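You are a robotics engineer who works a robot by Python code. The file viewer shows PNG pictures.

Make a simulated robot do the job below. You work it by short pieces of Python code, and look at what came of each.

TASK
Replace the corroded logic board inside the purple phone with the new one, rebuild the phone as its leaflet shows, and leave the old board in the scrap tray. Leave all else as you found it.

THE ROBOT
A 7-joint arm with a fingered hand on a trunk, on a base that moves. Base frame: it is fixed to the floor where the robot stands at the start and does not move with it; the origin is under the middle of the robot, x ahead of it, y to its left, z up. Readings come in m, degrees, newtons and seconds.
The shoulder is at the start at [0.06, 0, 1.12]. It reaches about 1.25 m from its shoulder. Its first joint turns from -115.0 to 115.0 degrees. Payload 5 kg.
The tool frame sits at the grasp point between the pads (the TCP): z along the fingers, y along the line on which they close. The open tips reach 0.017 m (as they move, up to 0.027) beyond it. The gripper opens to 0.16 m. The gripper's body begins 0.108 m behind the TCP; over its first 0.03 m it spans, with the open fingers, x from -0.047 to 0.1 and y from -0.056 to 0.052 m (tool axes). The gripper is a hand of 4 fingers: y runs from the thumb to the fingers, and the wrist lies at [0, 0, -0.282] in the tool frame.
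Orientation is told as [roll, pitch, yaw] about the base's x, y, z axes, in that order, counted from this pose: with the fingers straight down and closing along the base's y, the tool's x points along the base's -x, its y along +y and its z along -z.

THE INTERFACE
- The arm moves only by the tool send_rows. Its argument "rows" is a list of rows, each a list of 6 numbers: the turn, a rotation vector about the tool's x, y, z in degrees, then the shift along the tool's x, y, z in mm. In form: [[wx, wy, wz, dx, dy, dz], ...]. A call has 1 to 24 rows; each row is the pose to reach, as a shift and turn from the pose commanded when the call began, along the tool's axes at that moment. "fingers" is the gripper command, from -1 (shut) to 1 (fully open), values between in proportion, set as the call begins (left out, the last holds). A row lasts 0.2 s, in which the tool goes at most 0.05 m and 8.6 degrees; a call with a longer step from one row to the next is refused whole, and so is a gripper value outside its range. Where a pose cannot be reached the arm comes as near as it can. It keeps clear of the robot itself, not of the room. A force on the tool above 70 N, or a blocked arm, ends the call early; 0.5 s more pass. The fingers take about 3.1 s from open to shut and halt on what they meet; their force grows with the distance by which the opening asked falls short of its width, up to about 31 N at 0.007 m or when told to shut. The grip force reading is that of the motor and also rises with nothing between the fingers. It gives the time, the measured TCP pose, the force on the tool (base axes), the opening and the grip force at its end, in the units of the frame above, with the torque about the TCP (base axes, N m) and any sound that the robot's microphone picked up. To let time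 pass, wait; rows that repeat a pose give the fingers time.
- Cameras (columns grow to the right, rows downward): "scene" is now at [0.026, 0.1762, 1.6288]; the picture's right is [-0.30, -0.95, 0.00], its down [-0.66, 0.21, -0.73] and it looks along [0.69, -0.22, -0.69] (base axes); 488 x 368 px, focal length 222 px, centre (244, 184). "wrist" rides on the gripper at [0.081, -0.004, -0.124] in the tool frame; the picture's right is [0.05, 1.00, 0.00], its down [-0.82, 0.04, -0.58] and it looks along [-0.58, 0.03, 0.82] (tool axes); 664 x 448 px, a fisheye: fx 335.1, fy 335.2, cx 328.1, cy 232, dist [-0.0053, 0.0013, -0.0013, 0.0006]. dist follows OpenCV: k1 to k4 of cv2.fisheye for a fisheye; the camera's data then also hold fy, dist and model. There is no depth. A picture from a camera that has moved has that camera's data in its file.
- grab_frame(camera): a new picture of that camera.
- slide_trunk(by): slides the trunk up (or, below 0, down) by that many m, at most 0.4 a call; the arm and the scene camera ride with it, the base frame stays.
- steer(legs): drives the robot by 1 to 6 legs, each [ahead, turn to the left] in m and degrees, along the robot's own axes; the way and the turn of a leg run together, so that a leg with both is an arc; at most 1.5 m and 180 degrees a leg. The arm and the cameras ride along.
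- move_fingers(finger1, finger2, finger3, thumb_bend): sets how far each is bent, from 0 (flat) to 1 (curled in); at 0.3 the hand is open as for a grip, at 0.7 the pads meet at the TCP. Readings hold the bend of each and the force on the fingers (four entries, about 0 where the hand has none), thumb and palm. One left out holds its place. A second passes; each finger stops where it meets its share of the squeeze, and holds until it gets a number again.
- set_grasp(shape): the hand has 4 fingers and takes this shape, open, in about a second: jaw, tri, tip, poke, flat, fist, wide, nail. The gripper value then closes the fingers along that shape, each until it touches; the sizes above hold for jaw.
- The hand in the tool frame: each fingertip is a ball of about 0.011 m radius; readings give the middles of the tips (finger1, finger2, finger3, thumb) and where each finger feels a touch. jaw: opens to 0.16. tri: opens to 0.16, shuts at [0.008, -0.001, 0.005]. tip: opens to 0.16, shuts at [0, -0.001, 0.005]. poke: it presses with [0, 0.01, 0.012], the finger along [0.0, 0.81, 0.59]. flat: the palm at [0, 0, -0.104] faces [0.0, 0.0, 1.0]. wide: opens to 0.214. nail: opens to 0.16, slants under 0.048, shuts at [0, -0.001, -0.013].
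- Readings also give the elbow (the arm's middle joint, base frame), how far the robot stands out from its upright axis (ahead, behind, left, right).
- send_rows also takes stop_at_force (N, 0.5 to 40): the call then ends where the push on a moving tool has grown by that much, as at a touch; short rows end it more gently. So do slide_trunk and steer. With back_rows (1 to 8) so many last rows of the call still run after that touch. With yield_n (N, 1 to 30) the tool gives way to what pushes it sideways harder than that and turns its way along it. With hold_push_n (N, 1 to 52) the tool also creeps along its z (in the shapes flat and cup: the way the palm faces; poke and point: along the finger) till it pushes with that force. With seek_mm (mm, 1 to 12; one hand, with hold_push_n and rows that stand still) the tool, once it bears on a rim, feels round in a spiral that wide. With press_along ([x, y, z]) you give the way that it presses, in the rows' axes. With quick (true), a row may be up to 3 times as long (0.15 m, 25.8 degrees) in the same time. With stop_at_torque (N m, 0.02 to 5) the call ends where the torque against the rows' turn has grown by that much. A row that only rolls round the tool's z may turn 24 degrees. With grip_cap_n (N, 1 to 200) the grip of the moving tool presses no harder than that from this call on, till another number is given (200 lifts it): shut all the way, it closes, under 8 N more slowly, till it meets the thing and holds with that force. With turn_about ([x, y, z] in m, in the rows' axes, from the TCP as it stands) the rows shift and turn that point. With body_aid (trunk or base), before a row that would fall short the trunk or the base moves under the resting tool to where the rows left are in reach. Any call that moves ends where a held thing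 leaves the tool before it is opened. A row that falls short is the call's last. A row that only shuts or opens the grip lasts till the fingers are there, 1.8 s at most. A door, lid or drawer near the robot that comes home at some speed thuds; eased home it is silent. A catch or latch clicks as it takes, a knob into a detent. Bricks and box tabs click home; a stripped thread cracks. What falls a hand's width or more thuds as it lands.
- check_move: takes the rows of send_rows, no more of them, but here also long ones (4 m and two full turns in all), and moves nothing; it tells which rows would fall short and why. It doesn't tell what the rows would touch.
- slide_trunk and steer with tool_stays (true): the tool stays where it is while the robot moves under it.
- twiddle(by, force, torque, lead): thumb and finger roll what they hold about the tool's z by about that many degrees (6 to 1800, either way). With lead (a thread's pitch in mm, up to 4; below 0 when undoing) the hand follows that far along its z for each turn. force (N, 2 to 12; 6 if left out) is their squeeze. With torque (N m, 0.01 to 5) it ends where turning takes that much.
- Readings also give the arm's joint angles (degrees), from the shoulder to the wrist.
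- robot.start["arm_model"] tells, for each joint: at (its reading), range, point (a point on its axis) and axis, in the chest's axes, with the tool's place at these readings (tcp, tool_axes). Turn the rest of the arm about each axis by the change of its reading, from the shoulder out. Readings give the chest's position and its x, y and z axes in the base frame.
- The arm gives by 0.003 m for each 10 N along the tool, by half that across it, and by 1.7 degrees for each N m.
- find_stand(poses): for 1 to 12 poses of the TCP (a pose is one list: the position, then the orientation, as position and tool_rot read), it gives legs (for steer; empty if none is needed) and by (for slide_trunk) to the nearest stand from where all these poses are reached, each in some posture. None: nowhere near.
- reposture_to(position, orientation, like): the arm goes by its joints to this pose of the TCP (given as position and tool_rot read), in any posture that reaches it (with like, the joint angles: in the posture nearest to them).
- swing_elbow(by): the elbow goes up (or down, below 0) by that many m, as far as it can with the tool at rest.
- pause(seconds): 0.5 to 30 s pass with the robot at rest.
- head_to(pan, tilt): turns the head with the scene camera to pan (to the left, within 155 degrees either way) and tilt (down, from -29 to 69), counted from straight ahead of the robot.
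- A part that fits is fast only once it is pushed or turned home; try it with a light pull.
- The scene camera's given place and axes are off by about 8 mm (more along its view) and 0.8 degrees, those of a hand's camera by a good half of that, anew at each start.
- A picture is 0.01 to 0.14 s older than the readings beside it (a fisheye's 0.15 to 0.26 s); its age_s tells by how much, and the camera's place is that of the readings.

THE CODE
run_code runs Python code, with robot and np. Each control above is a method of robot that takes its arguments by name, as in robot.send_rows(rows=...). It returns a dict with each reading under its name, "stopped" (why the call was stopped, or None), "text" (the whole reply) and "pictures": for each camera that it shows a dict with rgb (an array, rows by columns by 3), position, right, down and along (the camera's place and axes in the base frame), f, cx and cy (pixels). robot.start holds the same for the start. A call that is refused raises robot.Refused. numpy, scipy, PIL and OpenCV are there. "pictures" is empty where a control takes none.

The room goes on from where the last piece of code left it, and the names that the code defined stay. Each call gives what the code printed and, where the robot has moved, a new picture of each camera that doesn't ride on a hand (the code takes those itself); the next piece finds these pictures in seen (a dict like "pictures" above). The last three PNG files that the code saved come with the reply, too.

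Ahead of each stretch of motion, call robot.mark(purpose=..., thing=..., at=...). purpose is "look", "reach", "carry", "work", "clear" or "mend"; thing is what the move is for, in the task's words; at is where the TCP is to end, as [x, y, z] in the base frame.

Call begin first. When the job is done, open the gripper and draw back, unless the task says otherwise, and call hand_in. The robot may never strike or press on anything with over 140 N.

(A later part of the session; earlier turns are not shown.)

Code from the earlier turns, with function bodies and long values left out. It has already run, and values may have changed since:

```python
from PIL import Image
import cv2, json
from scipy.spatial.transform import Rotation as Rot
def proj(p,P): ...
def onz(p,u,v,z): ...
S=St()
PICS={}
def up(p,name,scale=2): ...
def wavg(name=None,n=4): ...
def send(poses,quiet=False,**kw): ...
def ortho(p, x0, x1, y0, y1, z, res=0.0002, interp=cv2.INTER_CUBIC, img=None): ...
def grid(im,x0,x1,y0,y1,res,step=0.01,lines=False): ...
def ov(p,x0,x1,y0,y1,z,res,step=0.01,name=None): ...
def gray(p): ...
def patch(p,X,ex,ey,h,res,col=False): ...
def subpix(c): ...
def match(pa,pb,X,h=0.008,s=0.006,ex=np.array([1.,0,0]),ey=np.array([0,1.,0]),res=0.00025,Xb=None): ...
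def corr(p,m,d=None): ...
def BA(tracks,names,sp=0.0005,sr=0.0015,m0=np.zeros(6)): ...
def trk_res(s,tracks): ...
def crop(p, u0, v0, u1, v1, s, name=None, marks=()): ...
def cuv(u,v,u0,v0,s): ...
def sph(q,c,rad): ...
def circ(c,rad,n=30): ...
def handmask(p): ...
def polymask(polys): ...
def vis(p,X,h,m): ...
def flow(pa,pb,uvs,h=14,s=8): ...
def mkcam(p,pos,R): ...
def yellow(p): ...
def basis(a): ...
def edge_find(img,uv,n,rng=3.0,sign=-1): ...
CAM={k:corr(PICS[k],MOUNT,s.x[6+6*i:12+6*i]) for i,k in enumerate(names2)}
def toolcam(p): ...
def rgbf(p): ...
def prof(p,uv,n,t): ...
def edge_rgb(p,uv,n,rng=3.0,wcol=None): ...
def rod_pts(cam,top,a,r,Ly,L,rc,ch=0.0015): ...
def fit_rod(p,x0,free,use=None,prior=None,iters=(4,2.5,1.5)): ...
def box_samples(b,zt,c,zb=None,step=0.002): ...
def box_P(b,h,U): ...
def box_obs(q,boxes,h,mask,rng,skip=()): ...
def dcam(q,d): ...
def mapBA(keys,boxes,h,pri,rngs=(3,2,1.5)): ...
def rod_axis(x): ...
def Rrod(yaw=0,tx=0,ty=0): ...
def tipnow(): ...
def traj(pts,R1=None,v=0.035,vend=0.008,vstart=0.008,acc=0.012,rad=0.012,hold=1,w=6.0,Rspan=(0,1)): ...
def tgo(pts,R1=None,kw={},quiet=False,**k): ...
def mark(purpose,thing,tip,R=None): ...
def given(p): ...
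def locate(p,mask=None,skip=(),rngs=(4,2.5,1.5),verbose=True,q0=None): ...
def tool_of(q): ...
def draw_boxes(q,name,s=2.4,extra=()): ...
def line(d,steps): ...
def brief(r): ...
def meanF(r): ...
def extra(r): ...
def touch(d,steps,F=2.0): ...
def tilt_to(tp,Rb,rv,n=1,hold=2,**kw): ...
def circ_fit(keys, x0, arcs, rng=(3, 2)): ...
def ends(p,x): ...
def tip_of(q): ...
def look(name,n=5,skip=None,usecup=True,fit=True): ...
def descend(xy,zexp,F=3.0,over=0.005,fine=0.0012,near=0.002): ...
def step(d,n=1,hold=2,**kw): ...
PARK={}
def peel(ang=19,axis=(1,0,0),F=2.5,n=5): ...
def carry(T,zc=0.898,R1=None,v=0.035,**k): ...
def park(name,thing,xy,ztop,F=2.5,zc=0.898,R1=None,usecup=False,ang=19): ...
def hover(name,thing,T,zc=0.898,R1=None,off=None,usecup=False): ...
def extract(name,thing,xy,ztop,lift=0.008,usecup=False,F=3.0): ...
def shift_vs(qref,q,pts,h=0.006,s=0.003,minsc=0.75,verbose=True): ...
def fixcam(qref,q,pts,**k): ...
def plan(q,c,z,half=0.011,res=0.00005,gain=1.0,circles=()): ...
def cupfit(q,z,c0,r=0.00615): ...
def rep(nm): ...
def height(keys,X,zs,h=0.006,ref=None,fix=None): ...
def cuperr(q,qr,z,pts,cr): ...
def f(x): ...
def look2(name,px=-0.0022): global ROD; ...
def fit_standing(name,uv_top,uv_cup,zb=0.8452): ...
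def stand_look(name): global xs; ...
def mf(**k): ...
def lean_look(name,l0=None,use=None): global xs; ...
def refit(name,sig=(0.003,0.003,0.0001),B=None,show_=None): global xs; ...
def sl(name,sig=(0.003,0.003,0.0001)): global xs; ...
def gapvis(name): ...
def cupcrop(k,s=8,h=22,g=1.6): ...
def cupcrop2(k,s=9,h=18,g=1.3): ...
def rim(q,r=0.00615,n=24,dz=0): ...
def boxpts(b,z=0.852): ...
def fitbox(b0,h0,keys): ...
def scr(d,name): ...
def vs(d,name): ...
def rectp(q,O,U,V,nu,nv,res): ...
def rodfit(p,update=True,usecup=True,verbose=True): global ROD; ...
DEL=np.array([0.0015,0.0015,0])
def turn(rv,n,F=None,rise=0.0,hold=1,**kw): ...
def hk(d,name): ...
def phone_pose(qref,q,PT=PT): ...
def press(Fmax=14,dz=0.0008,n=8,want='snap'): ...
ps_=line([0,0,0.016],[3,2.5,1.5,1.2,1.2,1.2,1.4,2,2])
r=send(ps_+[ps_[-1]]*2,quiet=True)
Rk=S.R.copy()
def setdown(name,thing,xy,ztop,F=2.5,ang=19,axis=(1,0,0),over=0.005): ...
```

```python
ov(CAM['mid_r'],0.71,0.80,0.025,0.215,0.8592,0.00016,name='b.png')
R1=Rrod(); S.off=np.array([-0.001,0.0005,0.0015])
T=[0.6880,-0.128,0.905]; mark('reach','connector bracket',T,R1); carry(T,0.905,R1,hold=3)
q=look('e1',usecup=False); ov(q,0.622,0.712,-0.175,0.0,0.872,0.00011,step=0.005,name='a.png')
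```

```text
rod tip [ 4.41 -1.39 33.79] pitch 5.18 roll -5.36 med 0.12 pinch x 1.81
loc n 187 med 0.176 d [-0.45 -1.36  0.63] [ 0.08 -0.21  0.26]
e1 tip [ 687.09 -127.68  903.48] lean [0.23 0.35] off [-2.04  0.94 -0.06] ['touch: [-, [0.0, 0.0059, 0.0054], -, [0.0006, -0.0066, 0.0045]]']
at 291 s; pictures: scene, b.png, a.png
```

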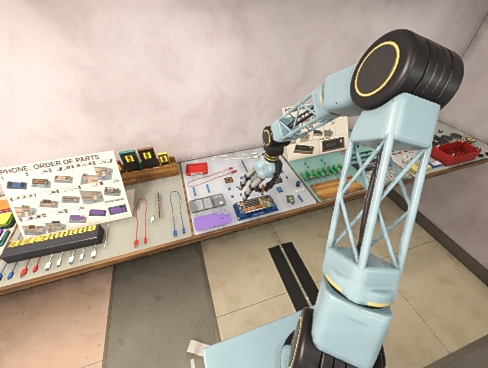

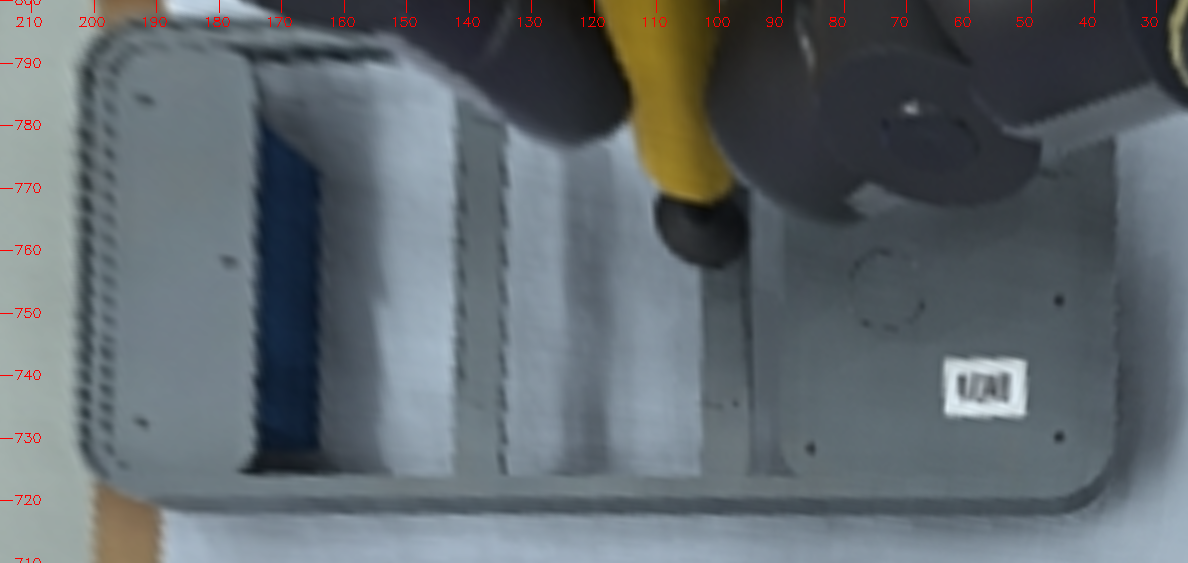

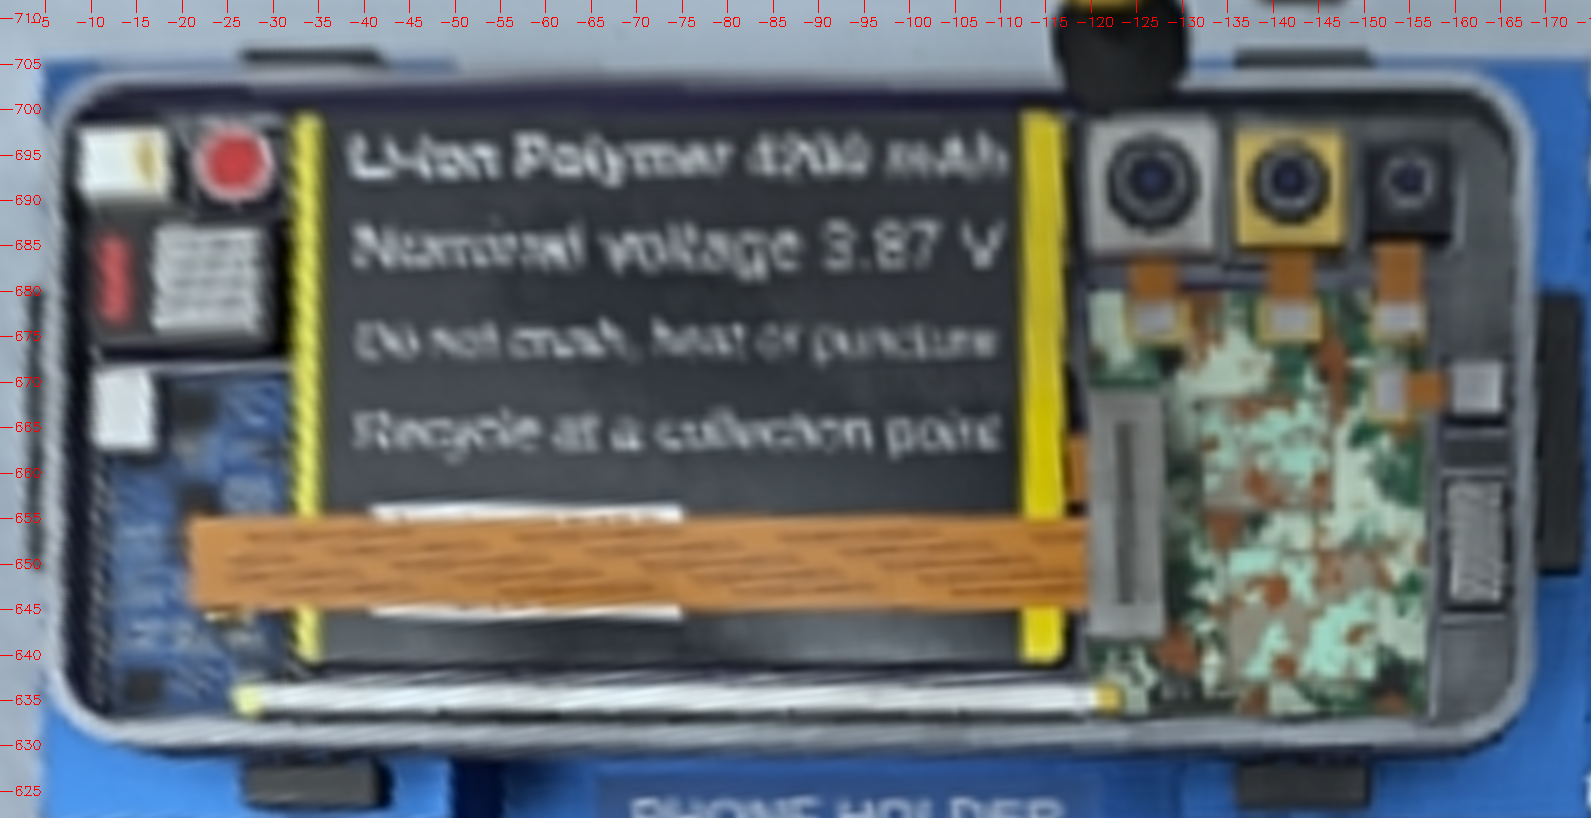

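```python
S.off=np.array([-0.0008,0.0008,0.0012])
T=[0.6525,-0.1238,0.8815]; mark('reach','connector bracket',T,S.R); tgo([np.array(T)-S.off],Rrod(),quiet=True,hold=3,v=0.02)
q=look('e2',usecup=False); ov(q,0.622,0.712,-0.175,0.0,0.872,0.00011,step=0.005,name='a.png')
```

```text
rod tip [ 4.44 -1.07 33.83] pitch 5.22 roll -5.16 med 0.14 pinch x 1.81
loc n 167 med 0.158 d [-0.48 -1.98  1.46] [-0.03 -0.06  0.16]
e2 tip [ 652.2  -123.16  880.61] lean [0.06 0.39] off [-1.08  1.13  0.32] ['touch: [-, [-0.0002, 0.0059, 0.0055], -, [-0.0001, -0.0053, 0.0038]]']
at 293 s; pictures: scene, a.png
```

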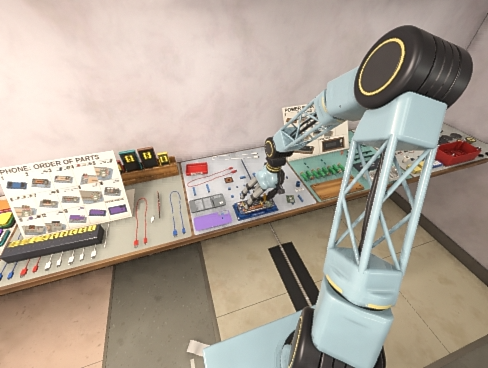

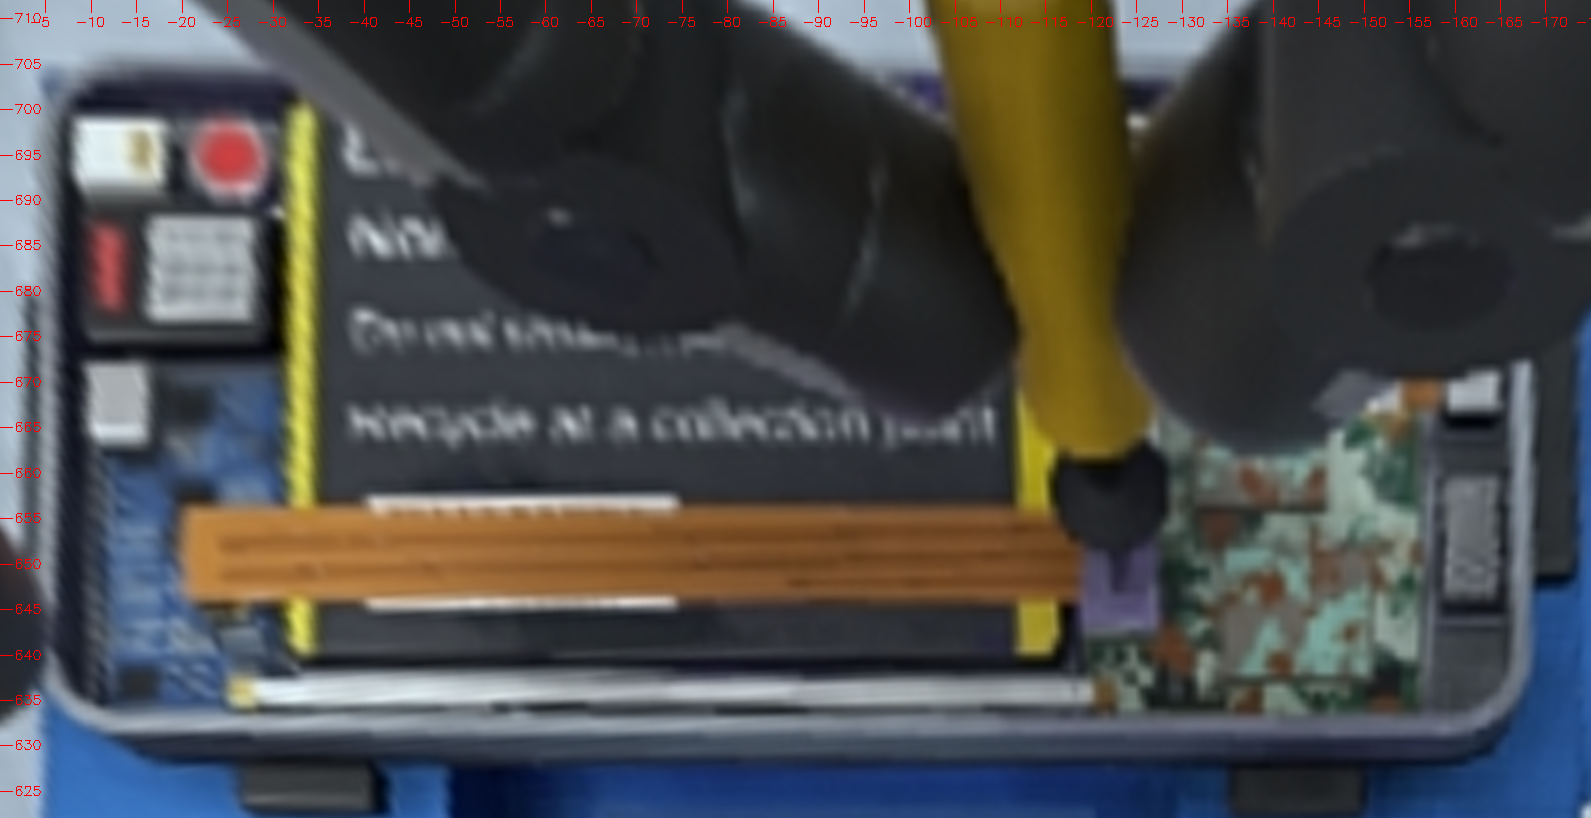

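```python
def pick(name,thing,xy,ztop,lift=0.008,F=2.5,over=0.005):
    mark('work',thing,[xy[0],xy[1],ztop+lift])
    r=descend(xy,ztop,F=F,over=over); q=look(name+'_c',usecup=False); a=crop(q,270,210,410,320,6)
    ps_=line([0,0,lift],[1,1,1,1,1.5,2]); r=send(ps_+[ps_[-1]]*2,quiet=True); print('lift F',np.round(meanF(r),1),extra(r))
    q=look(name+'_o',usecup=False); b=crop(q,270,210,410,320,6)
    Image.fromarray(np.clip(np.hstack([a,b])*1.3,0,255).astype(np.uint8)).save('a.png'); return r
r=pick('brk','connector bracket',(0.6522,-0.1233),0.8750)
```

```text
descend: stopped in row 7:  of 7 tip [ 653.3 -124.4  872. ] F [-1.2, 1.1, 1.0] 31.3 []
rod tip [ 4.94 -0.99 33.8 ] pitch 6.31 roll -5.13 med 0.11 pinch x 1.77
loc n 167 med 0.145 d [ 0.73 -1.81  0.92] [-0.01 -0.07  0.2 ]
brk_c tip [ 652.92 -122.99  873.89] lean [-1.01  0.44] off [0.15 1.36 1.94] ['touch: [-, [-0.0001, 0.0062, 0.0049], -, [0.0006, -0.0062, 0.0047]]']
lift F [-0.3  0.1 -0.6] ['heard: pop']
rod tip [ 4.57 -0.94 33.82] pitch 5.46 roll -4.96 med 0.14 pinch x 1.82
loc n 165 med 0.193 d [ 1.08 -2.28  0.75] [ 0.03 -0.11  0.24]
brk_o tip [ 652.81 -123.42  880.36] lean [-0.1   0.64] off [-0.33  0.88  0.4 ] ['touch: [-, [0.0, 0.0058, 0.0049], -, [0.0004, -0.0065, 0.0031]]']
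at 296 s; pictures: scene, a.png
```

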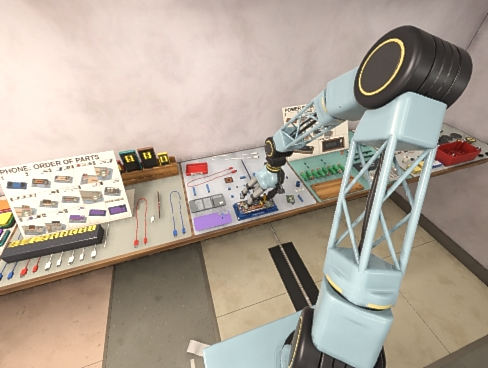

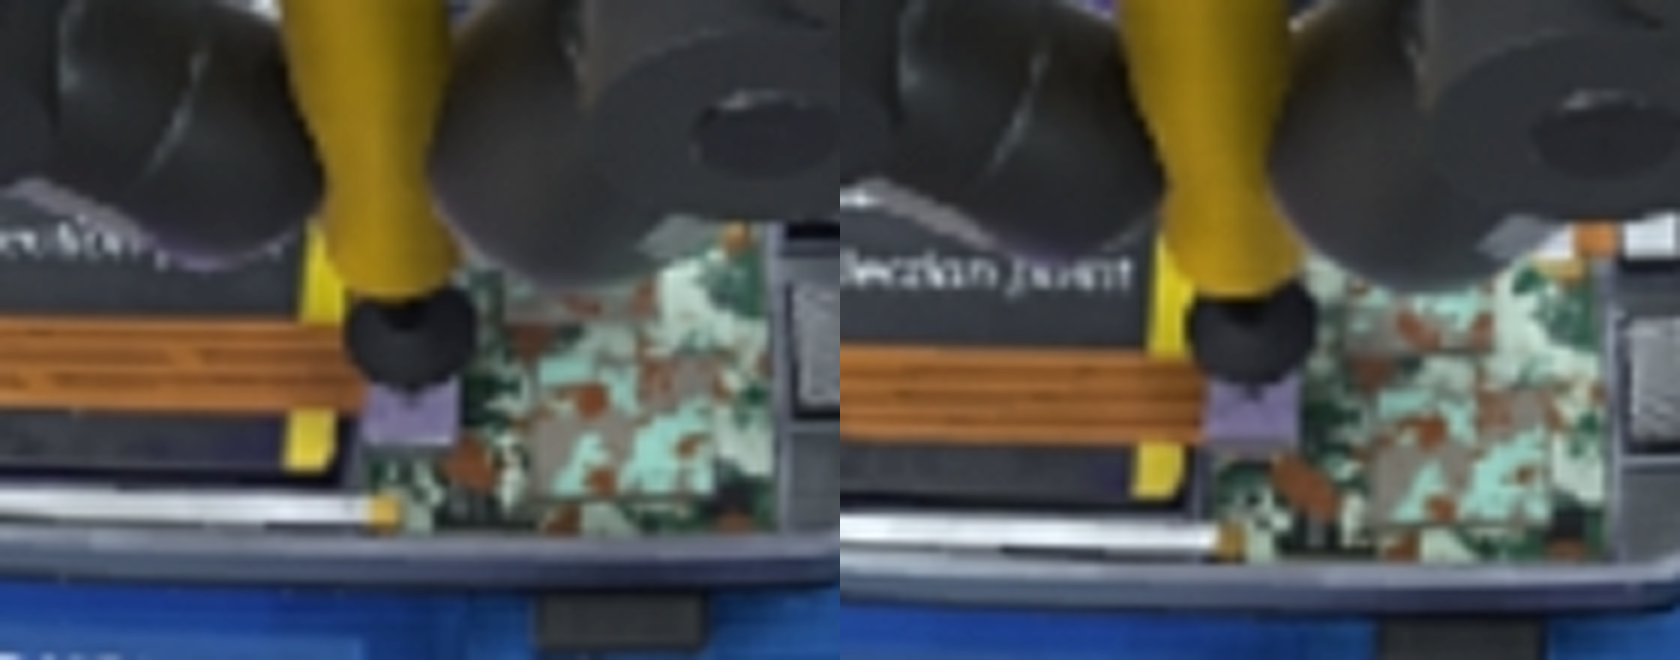

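```python
def peel2(ang,axis,F,n=5):
    """roll the cup over its rim: the tip follows the rim's pivot"""
    pv=S.tip-DEL; tp=S.p+S.R@pv; Rb=S.R.copy(); ax=np.array(axis,float); d=np.cross(ax,[0,0,1.]); piv=tp+d*0.0061; ps_=[]
    for f in np.arange(1,n+1)/n:
        Q=Rot.from_rotvec(ax*np.radians(ang*f)).as_matrix(); R=Q@Rb; ps_.append((piv+Q@(tp-piv)-R@pv,R))
    r=send(ps_+[ps_[-1]],quiet=True,hold_push_n=F)
    z=S.R[:,2]; S.p=ps_[-1][0]+z*((S.p-ps_[-1][0])@z)
    print('peel: tip',np.round(tipnow()*1000,1),'F',r['force'],'Tq',r['ft_torque'],'grip',r['finger_force'],extra(r)); return r
def setdown(name,thing,xy,ztop,F=2.5,ang=19,axis=(1,0,0),over=0.005,up_=0.010):
    r=descend(xy,ztop,F=2.0,over=over)
    q=look(name+'_p',usecup=False); a=crop(q,270,210,410,320,6); PARK[name]=q['tipw'].copy()
    mark('clear',thing,[xy[0],xy[1],ztop+0.01])
    peel2(ang,axis,F); step([0,0,up_+F*0.0004],3,2)
    q=look(name+'_r',usecup=False); b=crop(q,270,210,410,320,6)
    Image.fromarray(np.clip(np.hstack([a,b])*1.3,0,255).astype(np.uint8)).save('a.png')
S.off=np.array([-0.002,0.0007,0.0018])
mark('carry','connector bracket',[0.797,-0.072,0.848]); carry([0.797,-0.072,0.857],0.890,S.R,hold=0)
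setdown('brk','connector bracket',(0.797,-0.072),0.8485,F=6.0,axis=(0,1,0))
```

```text
descend: stopped in row 6:  of 8 tip [799.  -72.7 844.7] F [0.3, -0.5, 0.7] 31.2 []
rod tip [ 4.41 -1.36 33.81] pitch 5.46 roll -5.53 med 0.09 pinch x 1.67
loc n 253 med 0.218 d [-2.77 -1.56  2.1 ] [ 0.08 -0.17  0.15]
brk_p tip [797.56 -72.23 847.51] lean [0.02 0.11] off [-1.6   0.89  2.86] ['touch: [-, [0.0004, 0.0061, 0.0051], -, [-0.0003, -0.0062, 0.0035]]']
peel: tip [799.8 -73.2 848. ] F [1.5, -1.3, 7.3] Tq [0.01, 0.03, 0.0] grip 31.5 []
tip [799.8 -73.2 860.4] F [-0.2  -0.22 -0.34] Tq [0.03, -0.02, 0.02] grip 30.7 []
rod tip [ 4.45 -1.31 33.78] pitch 5.50 roll -5.66 med 0.19 pinch x 1.69
loc n 231 med 0.198 d [-3.1  -1.46 -0.63] [ 0.08 -0.22  0.34]
brk_r tip [797.03 -71.93 858.59] lean [-18.75  -0.35] off [-2.74  1.23 -1.88] ['touch: [-, [0.0006, 0.0061, 0.0046], -, [0.0008, -0.0061, 0.0032]]']
at 303 s; pictures: scene, a.png
```

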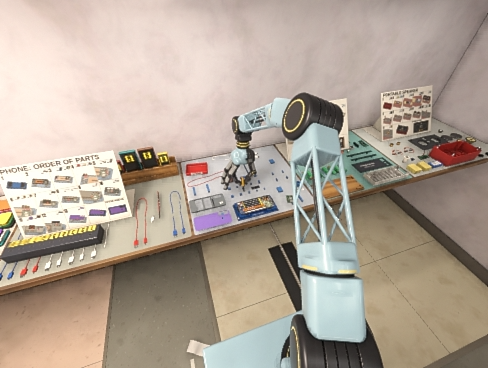

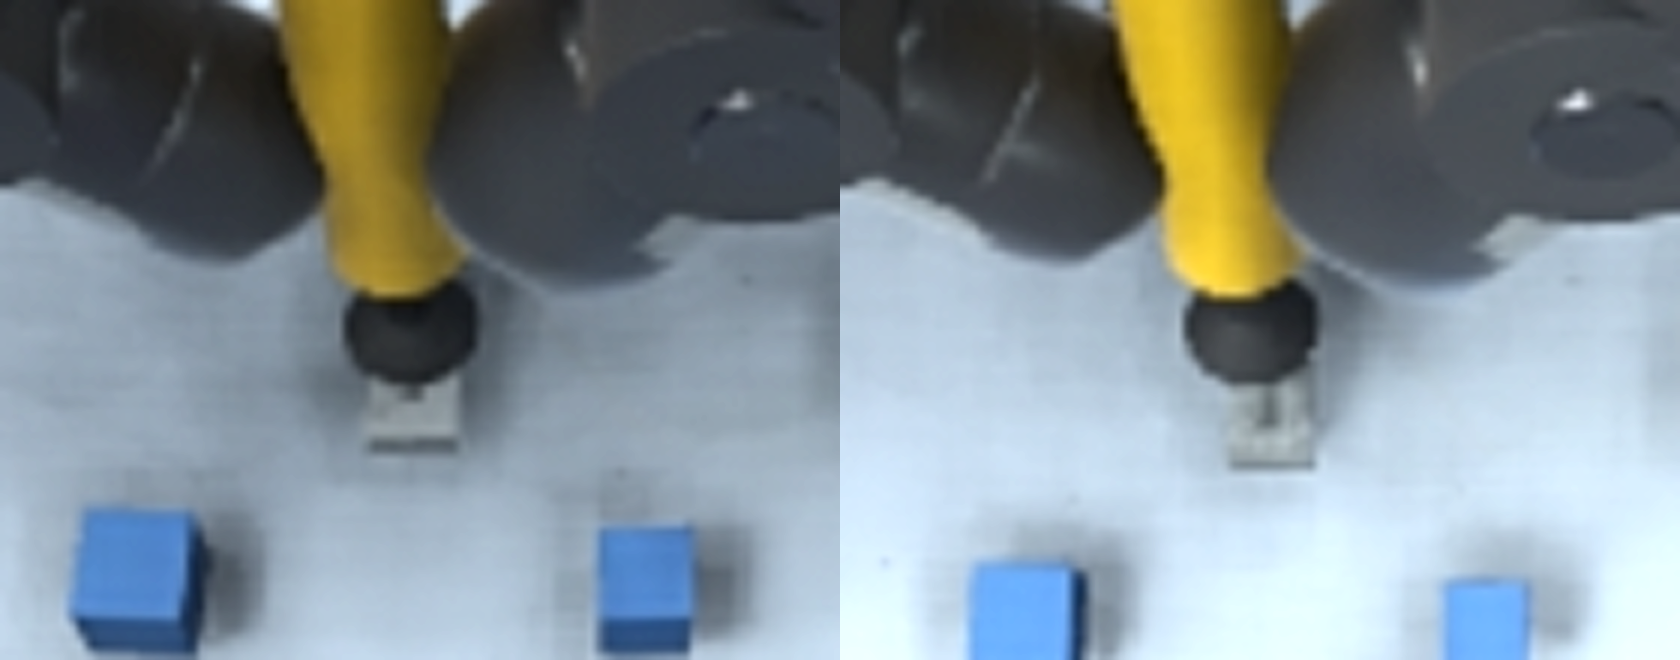

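```python
q=hover('flex_h','flex cable',[0.6502,-0.074,0.8815],zc=0.890,off=[-0.0003,0.001,0.001])
ov(q,0.622,0.712,-0.175,0.0,0.8735,0.00011,step=0.005,name='a.png')
```

```text
rod tip [ 4.35 -1.2  33.8 ] pitch 5.47 roll -5.44 med 0.10 pinch x 1.60
loc n 243 med 0.134 d [-0.96 -2.36  1.06] [-0.03 -0.18  0.28]
flex_h tip [649.8  -72.28 879.87] lean [0.06 0.26] off [-0.81  2.6  -0.63] ['touch: [-, [-0.0007, 0.0057, 0.0057], -, [0.0003, -0.0056, 0.0048]]']
at 305 s; pictures: scene, a.png
```

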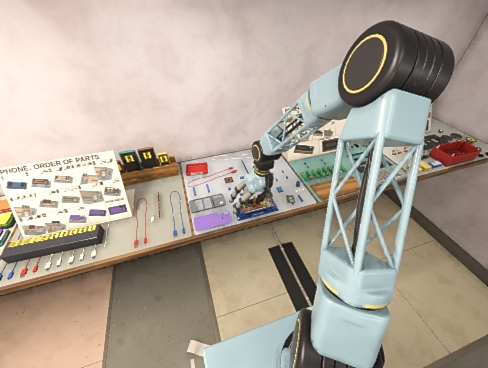

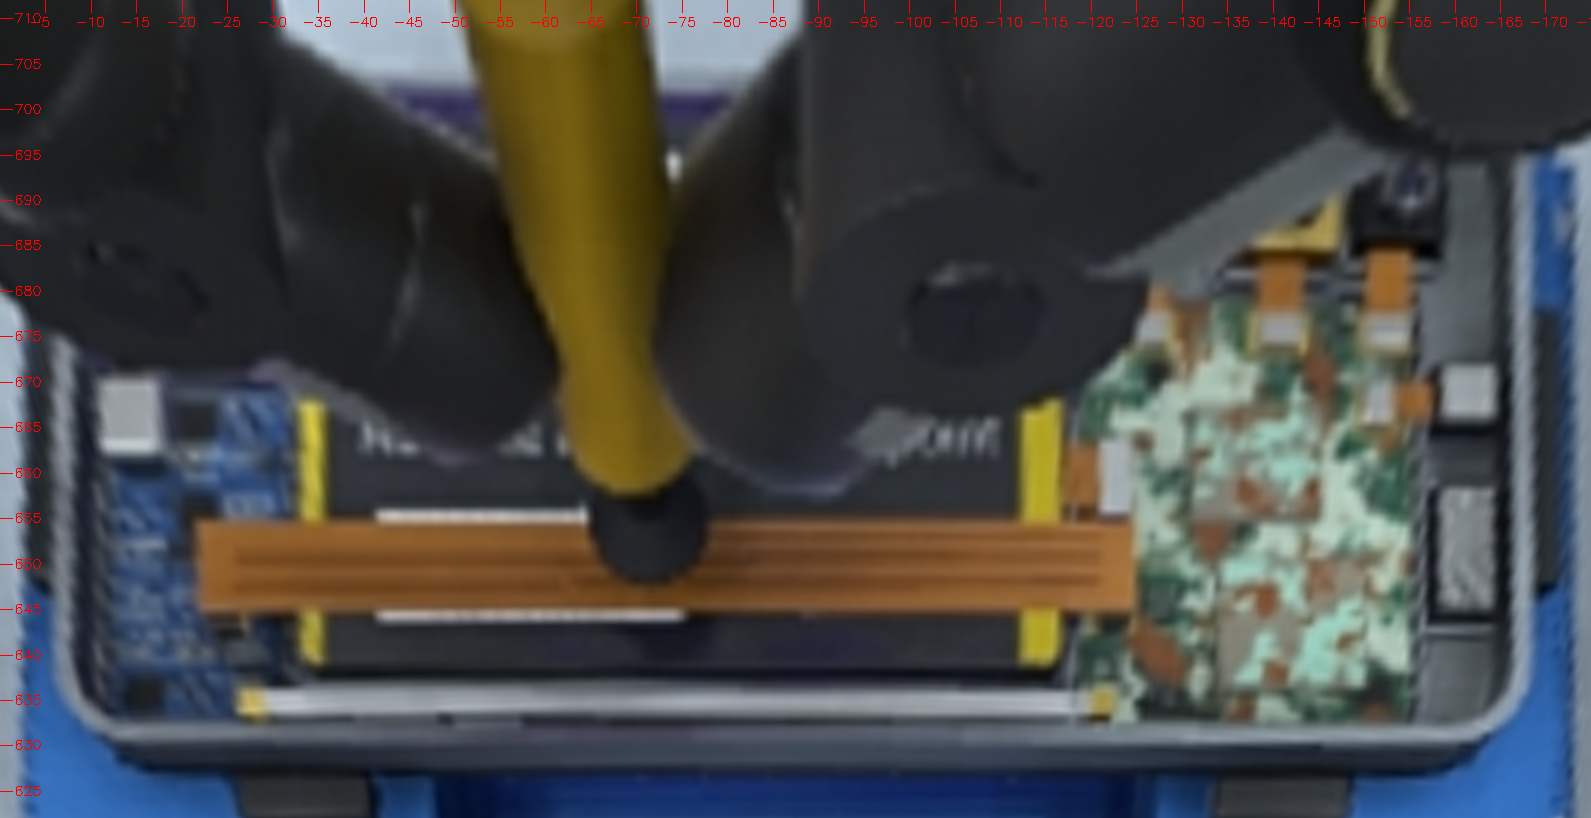

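```python
r=pick('flex','flex cable',(0.6500,-0.0731),0.8735,lift=0.009)
ov(CAM['flex_o'],0.622,0.69,-0.175,0.0,0.8715,0.00011,step=0.005,name='b.png')
```

```text
descend: stopped in row 6:  of 8 tip [650.8 -75.7 872. ] F [-0.6, -0.4, 1.6] 31.0 []
rod tip [ 4.34 -1.16 33.79] pitch 5.49 roll -5.40 med 0.11 pinch x 1.58
loc n 247 med 0.15 d [ 0.64 -3.27  1.39] [-0.04 -0.15  0.27]
flex_c tip [649.63 -74.64 873.14] lean [-0.03  0.33] off [-1.19  1.02  1.13] ['touch: [-, [0.0, 0.0061, 0.0048], -, [0.0001, -0.0058, 0.0039]]']
lift F [-0.4 -0.2 -0.6] ['heard: pop']
rod tip [ 4.34 -1.16 33.81] pitch 5.47 roll -5.44 med 0.11 pinch x 1.59
loc n 245 med 0.168 d [ 0.28 -2.5   1.82] [ 0.06 -0.2   0.32]
flex_o tip [649.66 -74.63 880.9 ] lean [0.02 0.29] off [-1.15  1.04 -0.08] ['touch: [-, [0.0003, 0.006, 0.005], -, [0.0005, -0.0056, 0.0035]]']
at 309 s; pictures: scene, a.png, b.png
```

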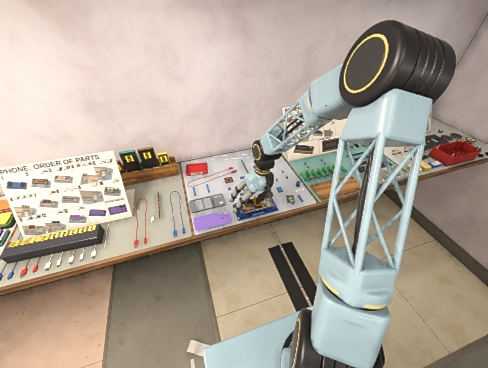

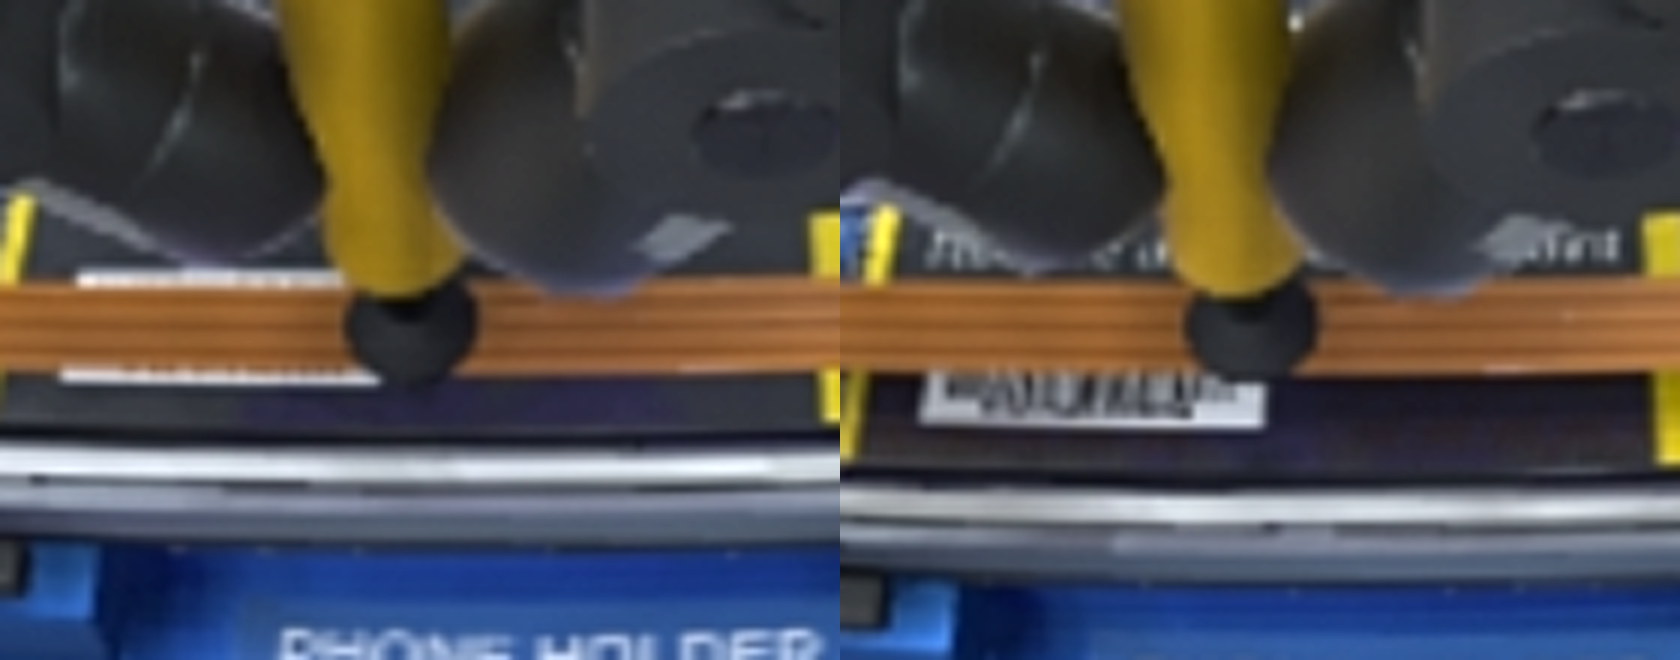

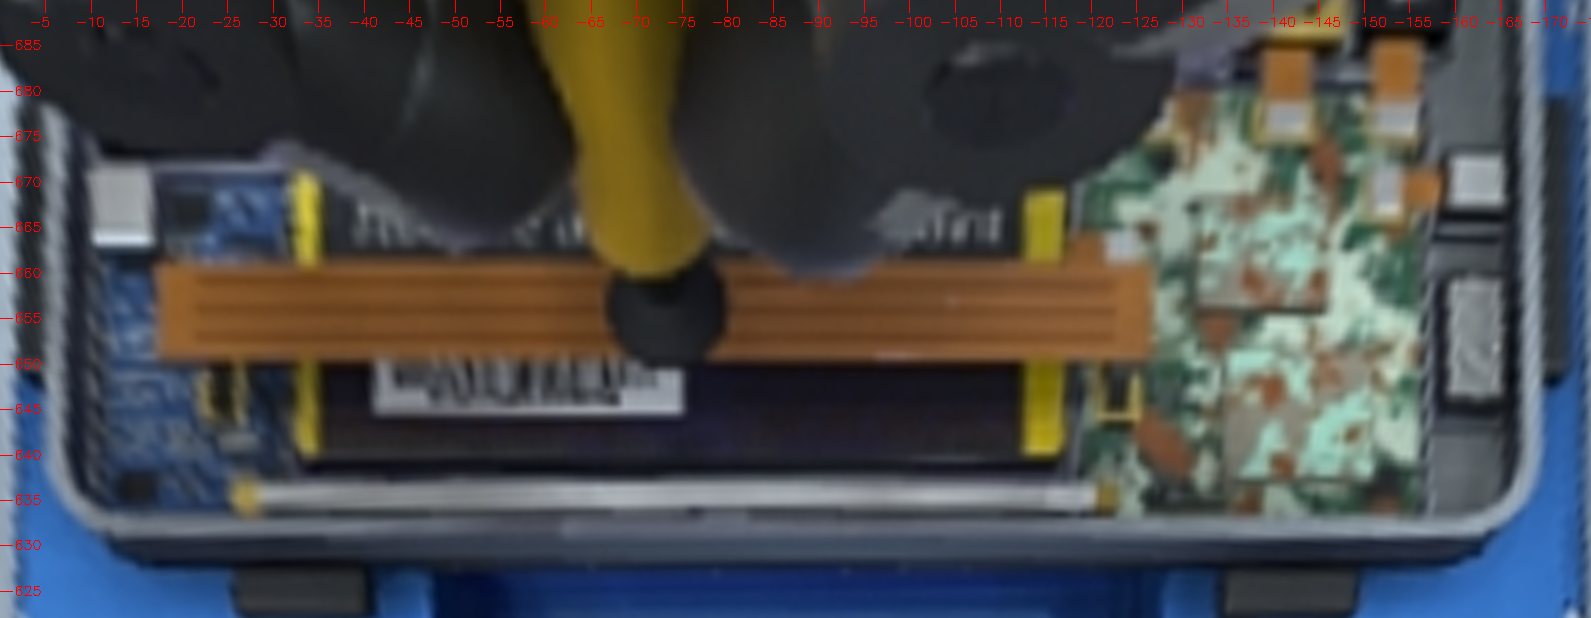

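```python
S.off=np.array([-0.0018,0.0003,0.0018])
mark('carry','flex cable',[0.8128,-0.2925,0.8555]); carry([0.8128,-0.2925,0.8635],0.893,S.R,hold=2)
q=look('flex_ph',usecup=False)
setdown('flex','flex cable',(0.8128,-0.2925),0.8555,F=3.5)
ov(CAM['flex_r'],0.79,0.835,-0.355,-0.23,0.8553,0.0001,step=0.005,name='b.png')
```

```text
rod tip [ 4.26 -1.06 33.8 ] pitch 5.44 roll -5.36 med 0.10 pinch x 1.52
loc n 213 med 0.112 d [ 0.43 -0.3   0.75] [-0.04 -0.06  0.05]
flex_ph tip [ 814.22 -290.18  862.03] lean [-0.02  0.37] off [-0.46  2.52  0.31] ['touch: [-, [0.0003, 0.0067, 0.005], -, [0.0005, -0.0061, 0.0036]]']
descend: stopped in row 6:  of 8 tip [ 813.3 -295.   853.9] F [-0.4, -0.1, 1.1] 31.1 []
rod tip [ 4.28 -1.12 33.8 ] pitch 5.51 roll -5.43 med 0.13 pinch x 1.51
loc n 204 med 0.129 d [-0.03  0.37  1.25] [-0.16 -0.28  0.12]
flex_p tip [ 812.42 -292.07  855.22] lean [0.04 0.23] off [-0.82  3.    1.32] ['touch: [-, [-0.0004, 0.0066, 0.0052], -, [-0.0003, -0.0063, 0.004]]']
peel: tip [ 813.4 -294.7  854.7] F [0.0, -0.3, 4.3] Tq [0.0, 0.0, -0.02] grip 31.1 []
tip [ 813.4 -294.7  866.1] F [-0.39  0.22 -0.36] Tq [0.01, 0.03, 0.0] grip 30.9 []
rod tip [ 4.12 -1.4  33.78] pitch 5.33 roll -6.09 med 0.10 pinch x 1.45
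loc n 303 med 0.156 d [-0.29  0.17 -0.17] [-0.13 -0.2  -0.04]
flex_r tip [ 812.54 -291.26  866.02] lean [ 0.29 18.39] off [-1.04  3.71  0.05] ['touch: [-, [0.0, 0.006, 0.0041], -, [0.0001, -0.0057, 0.0048]]']
at 316 s; pictures: scene, a.png, b.png
```

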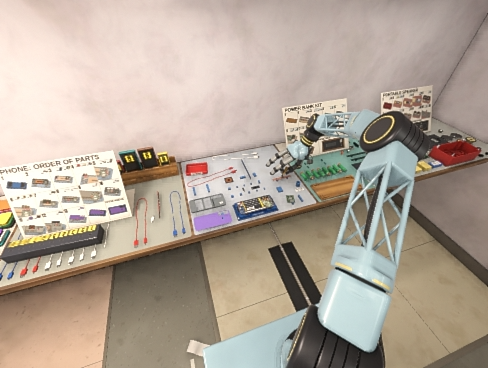

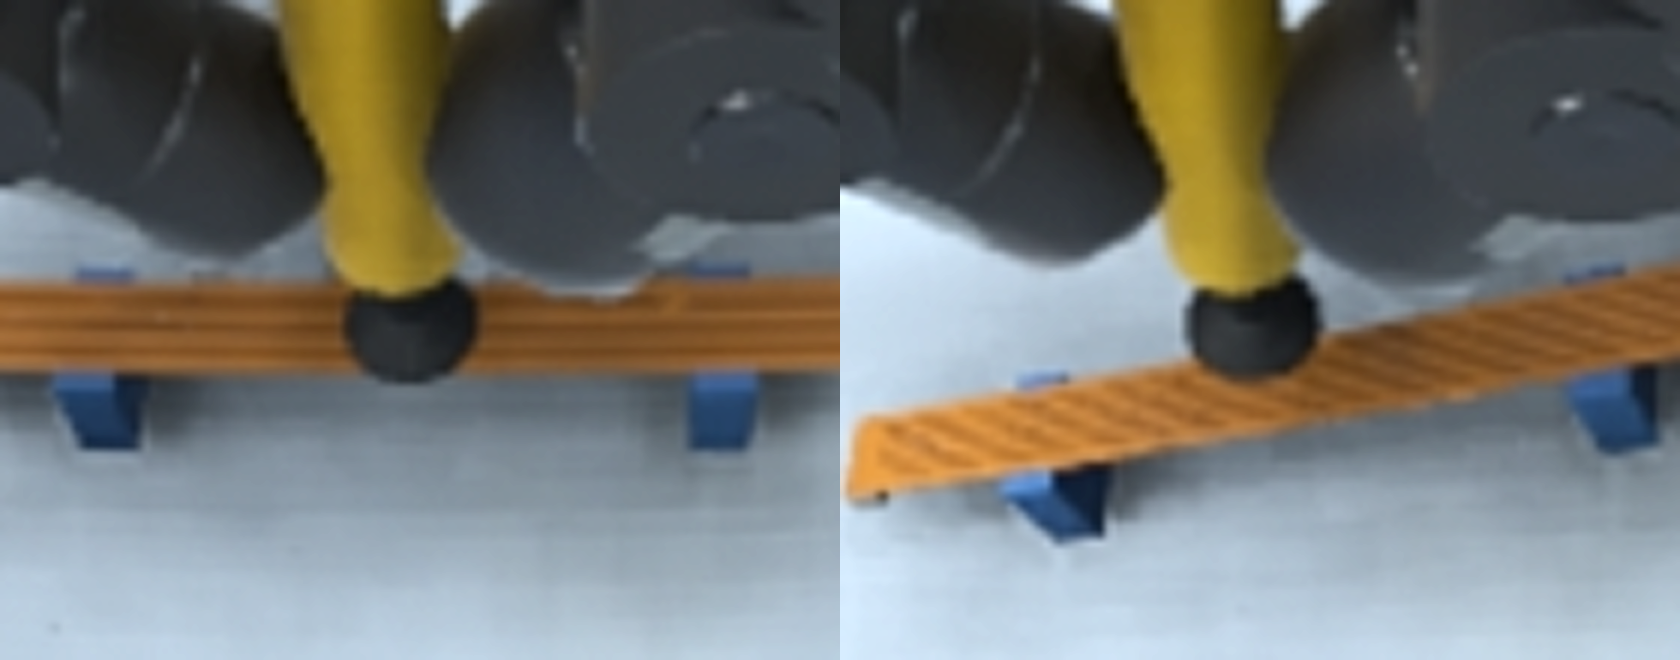

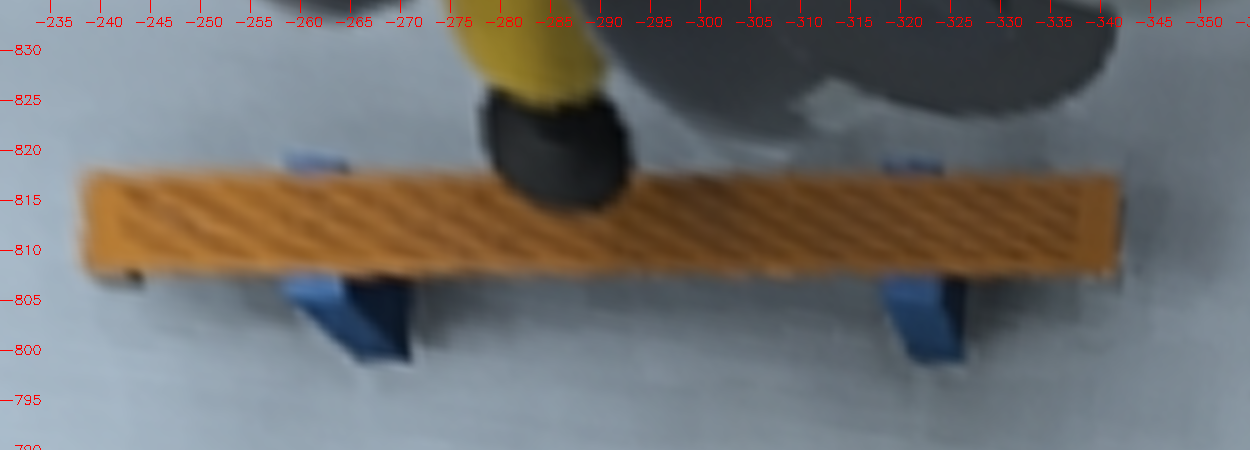

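```python
ks=['e1','e2','brk_c','brk_o','flex_h','flex_c','flex_o','mid_h','mid_p','mid_r','brk_p','brk_r','flex_ph','flex_p','flex_r']
for k in ks: print(k,np.round(CAM[k]['position'],3),end='; ')
def zscan(keys,X,h,zs=np.arange(0.866,0.8781,0.0002),hy=None):
    """height at which the views agree best"""
    sc=[]
    for z in zs:
        Xz=onz(CAM[keys[0]],*proj(CAM[keys[0]],np.array(X)),z); Ts=[]
        for k in keys:
            im=ortho(CAM[k],Xz[0]-h,Xz[0]+h,Xz[1]-(hy or h),Xz[1]+(hy or h),z,0.0002).astype(float); Ts.append(im)
        n0=min(t.shape[0] for t in Ts); n1=min(t.shape[1] for t in Ts); V=[t[:n0,:n1].ravel()-t[:n0,:n1].mean() for t in Ts]; V=[v/np.linalg.norm(v) for v in V]
        sc.append(np.mean([V[0]@v for v in V[1:]]))
    i=int(np.argmax(sc)); return round(zs[i]*1000,1),round(sc[i],2)
ims=[]
for k in ['mid_h','mid_r','brk_p','brk_r']:
    im=ov(CAM[k],0.622,0.665,-0.05,0.0,0.872,0.0001,step=0.005); cv2.putText(im,k,(5,40),cv2.FONT_HERSHEY_SIMPLEX,0.7,(255,0,0),2); ims.append(im)
Image.fromarray(np.vstack([np.hstack(ims[:2]),np.hstack(ims[2:])])).save('a.png')
ims=[]
for k in ['flex_ph','flex_r','brk_p','brk_r']:
    im=ov(CAM[k],0.622,0.71,-0.175,-0.105,0.872,0.00013,step=0.005); cv2.putText(im,k,(5,40),cv2.FONT_HERSHEY_SIMPLEX,0.7,(255,0,0),2); ims.append(im)
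Image.fromarray(np.vstack([np.hstack(ims[:2]),np.hstack(ims[2:])])).save('b.png')
```

```text
e1 [ 0.588 -0.147  1.062]; e2 [ 0.553 -0.143  1.039]; brk_c [ 0.554 -0.143  1.033]; brk_o [ 0.554 -0.143  1.039]; flex_h [ 0.55  -0.092  1.038]; flex_c [ 0.55  -0.094  1.031]; flex_o [ 0.55  -0.094  1.039]; mid_h [0.657 0.084 1.021]; mid_p [0.658 0.081 1.017]; mid_r [0.658 0.032 1.009]; brk_p [ 0.698 -0.092  1.006]; brk_r [ 0.755 -0.09   1.041]; flex_ph [ 0.714 -0.31   1.02 ]; flex_p [ 0.712 -0.311  1.013]; flex_r [ 0.712 -0.361  1.009];
at 316 s; pictures: a.png, b.png
```

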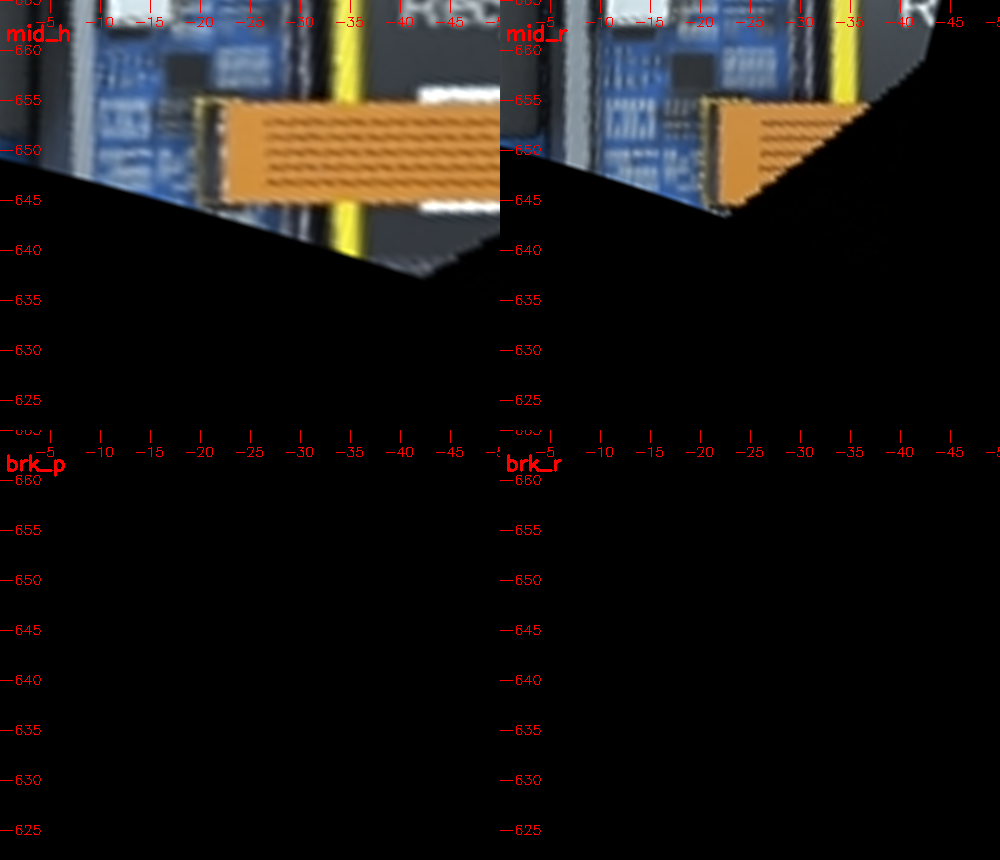

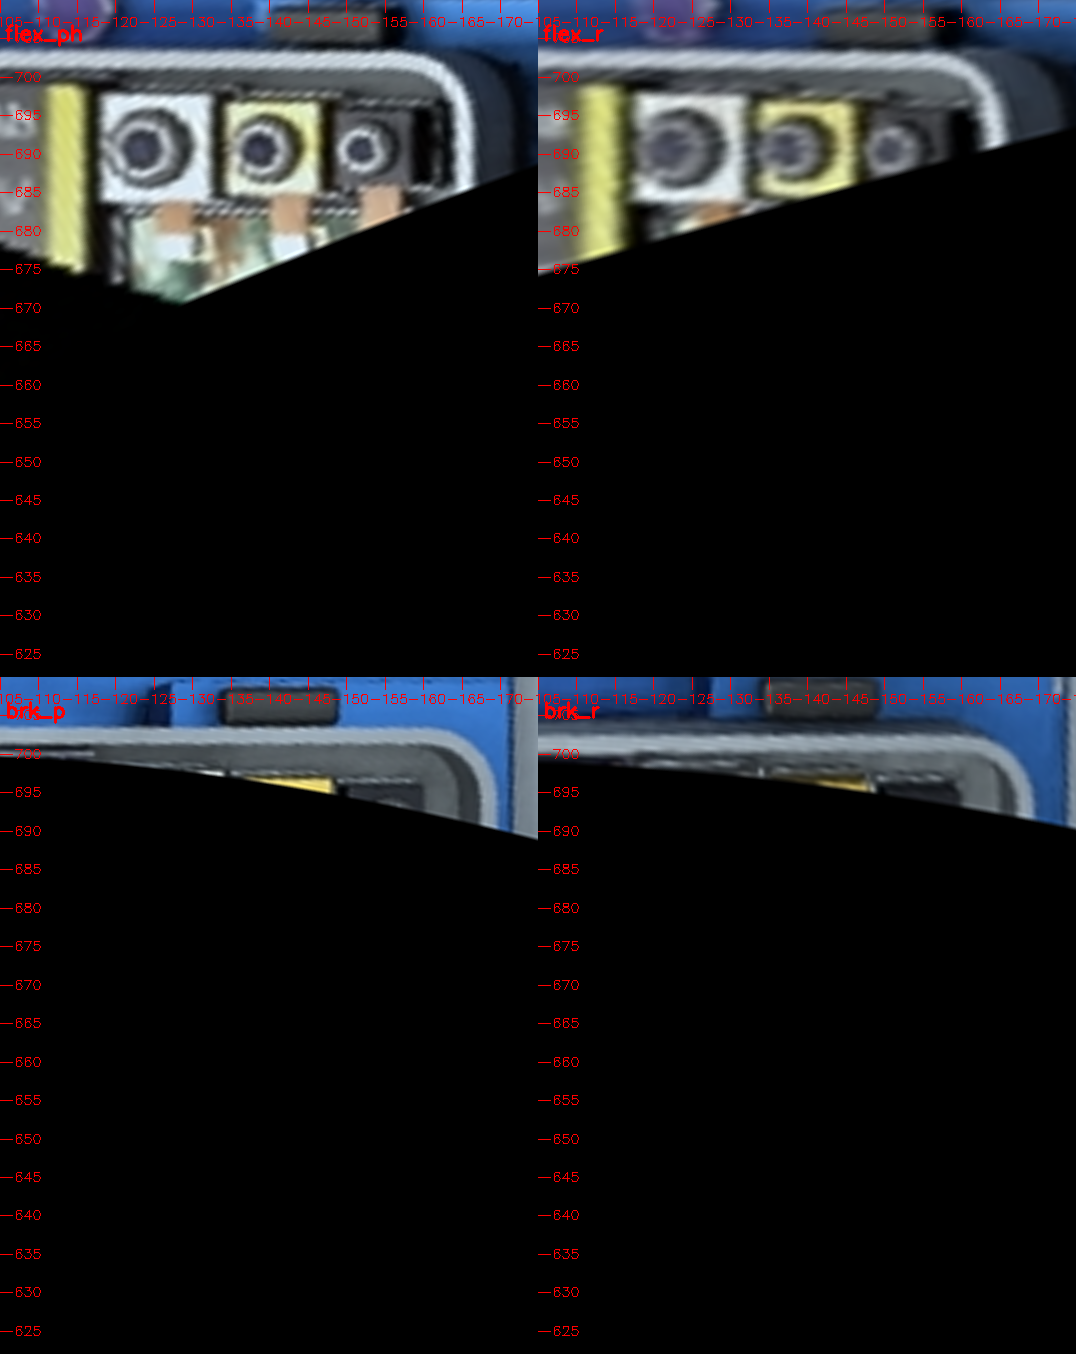

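```python
q=hover('coax_h','coax cable',[0.6350,-0.0745,0.8810],zc=0.890,off=[-0.0008,0.0018,0.0003])
ov(q,0.622,0.68,-0.175,0.0,0.8735,0.00011,step=0.005,name='a.png')
```

```text
rod tip [ 3.69 -1.44 33.77] pitch 4.91 roll -6.04 med 0.12 pinch x 1.23
loc n 250 med 0.159 d [ 1.31 -1.82  0.77] [-0.15 -0.04  0.18]
coax_h tip [635.88 -74.88 880.95] lean [0.35 0.12] off [-0.35  1.47  0.21] ['touch: [-, [0.0001, 0.006, 0.0046], -, [0.0007, -0.0054, 0.004]]']
at 319 s; pictures: scene, a.png
```

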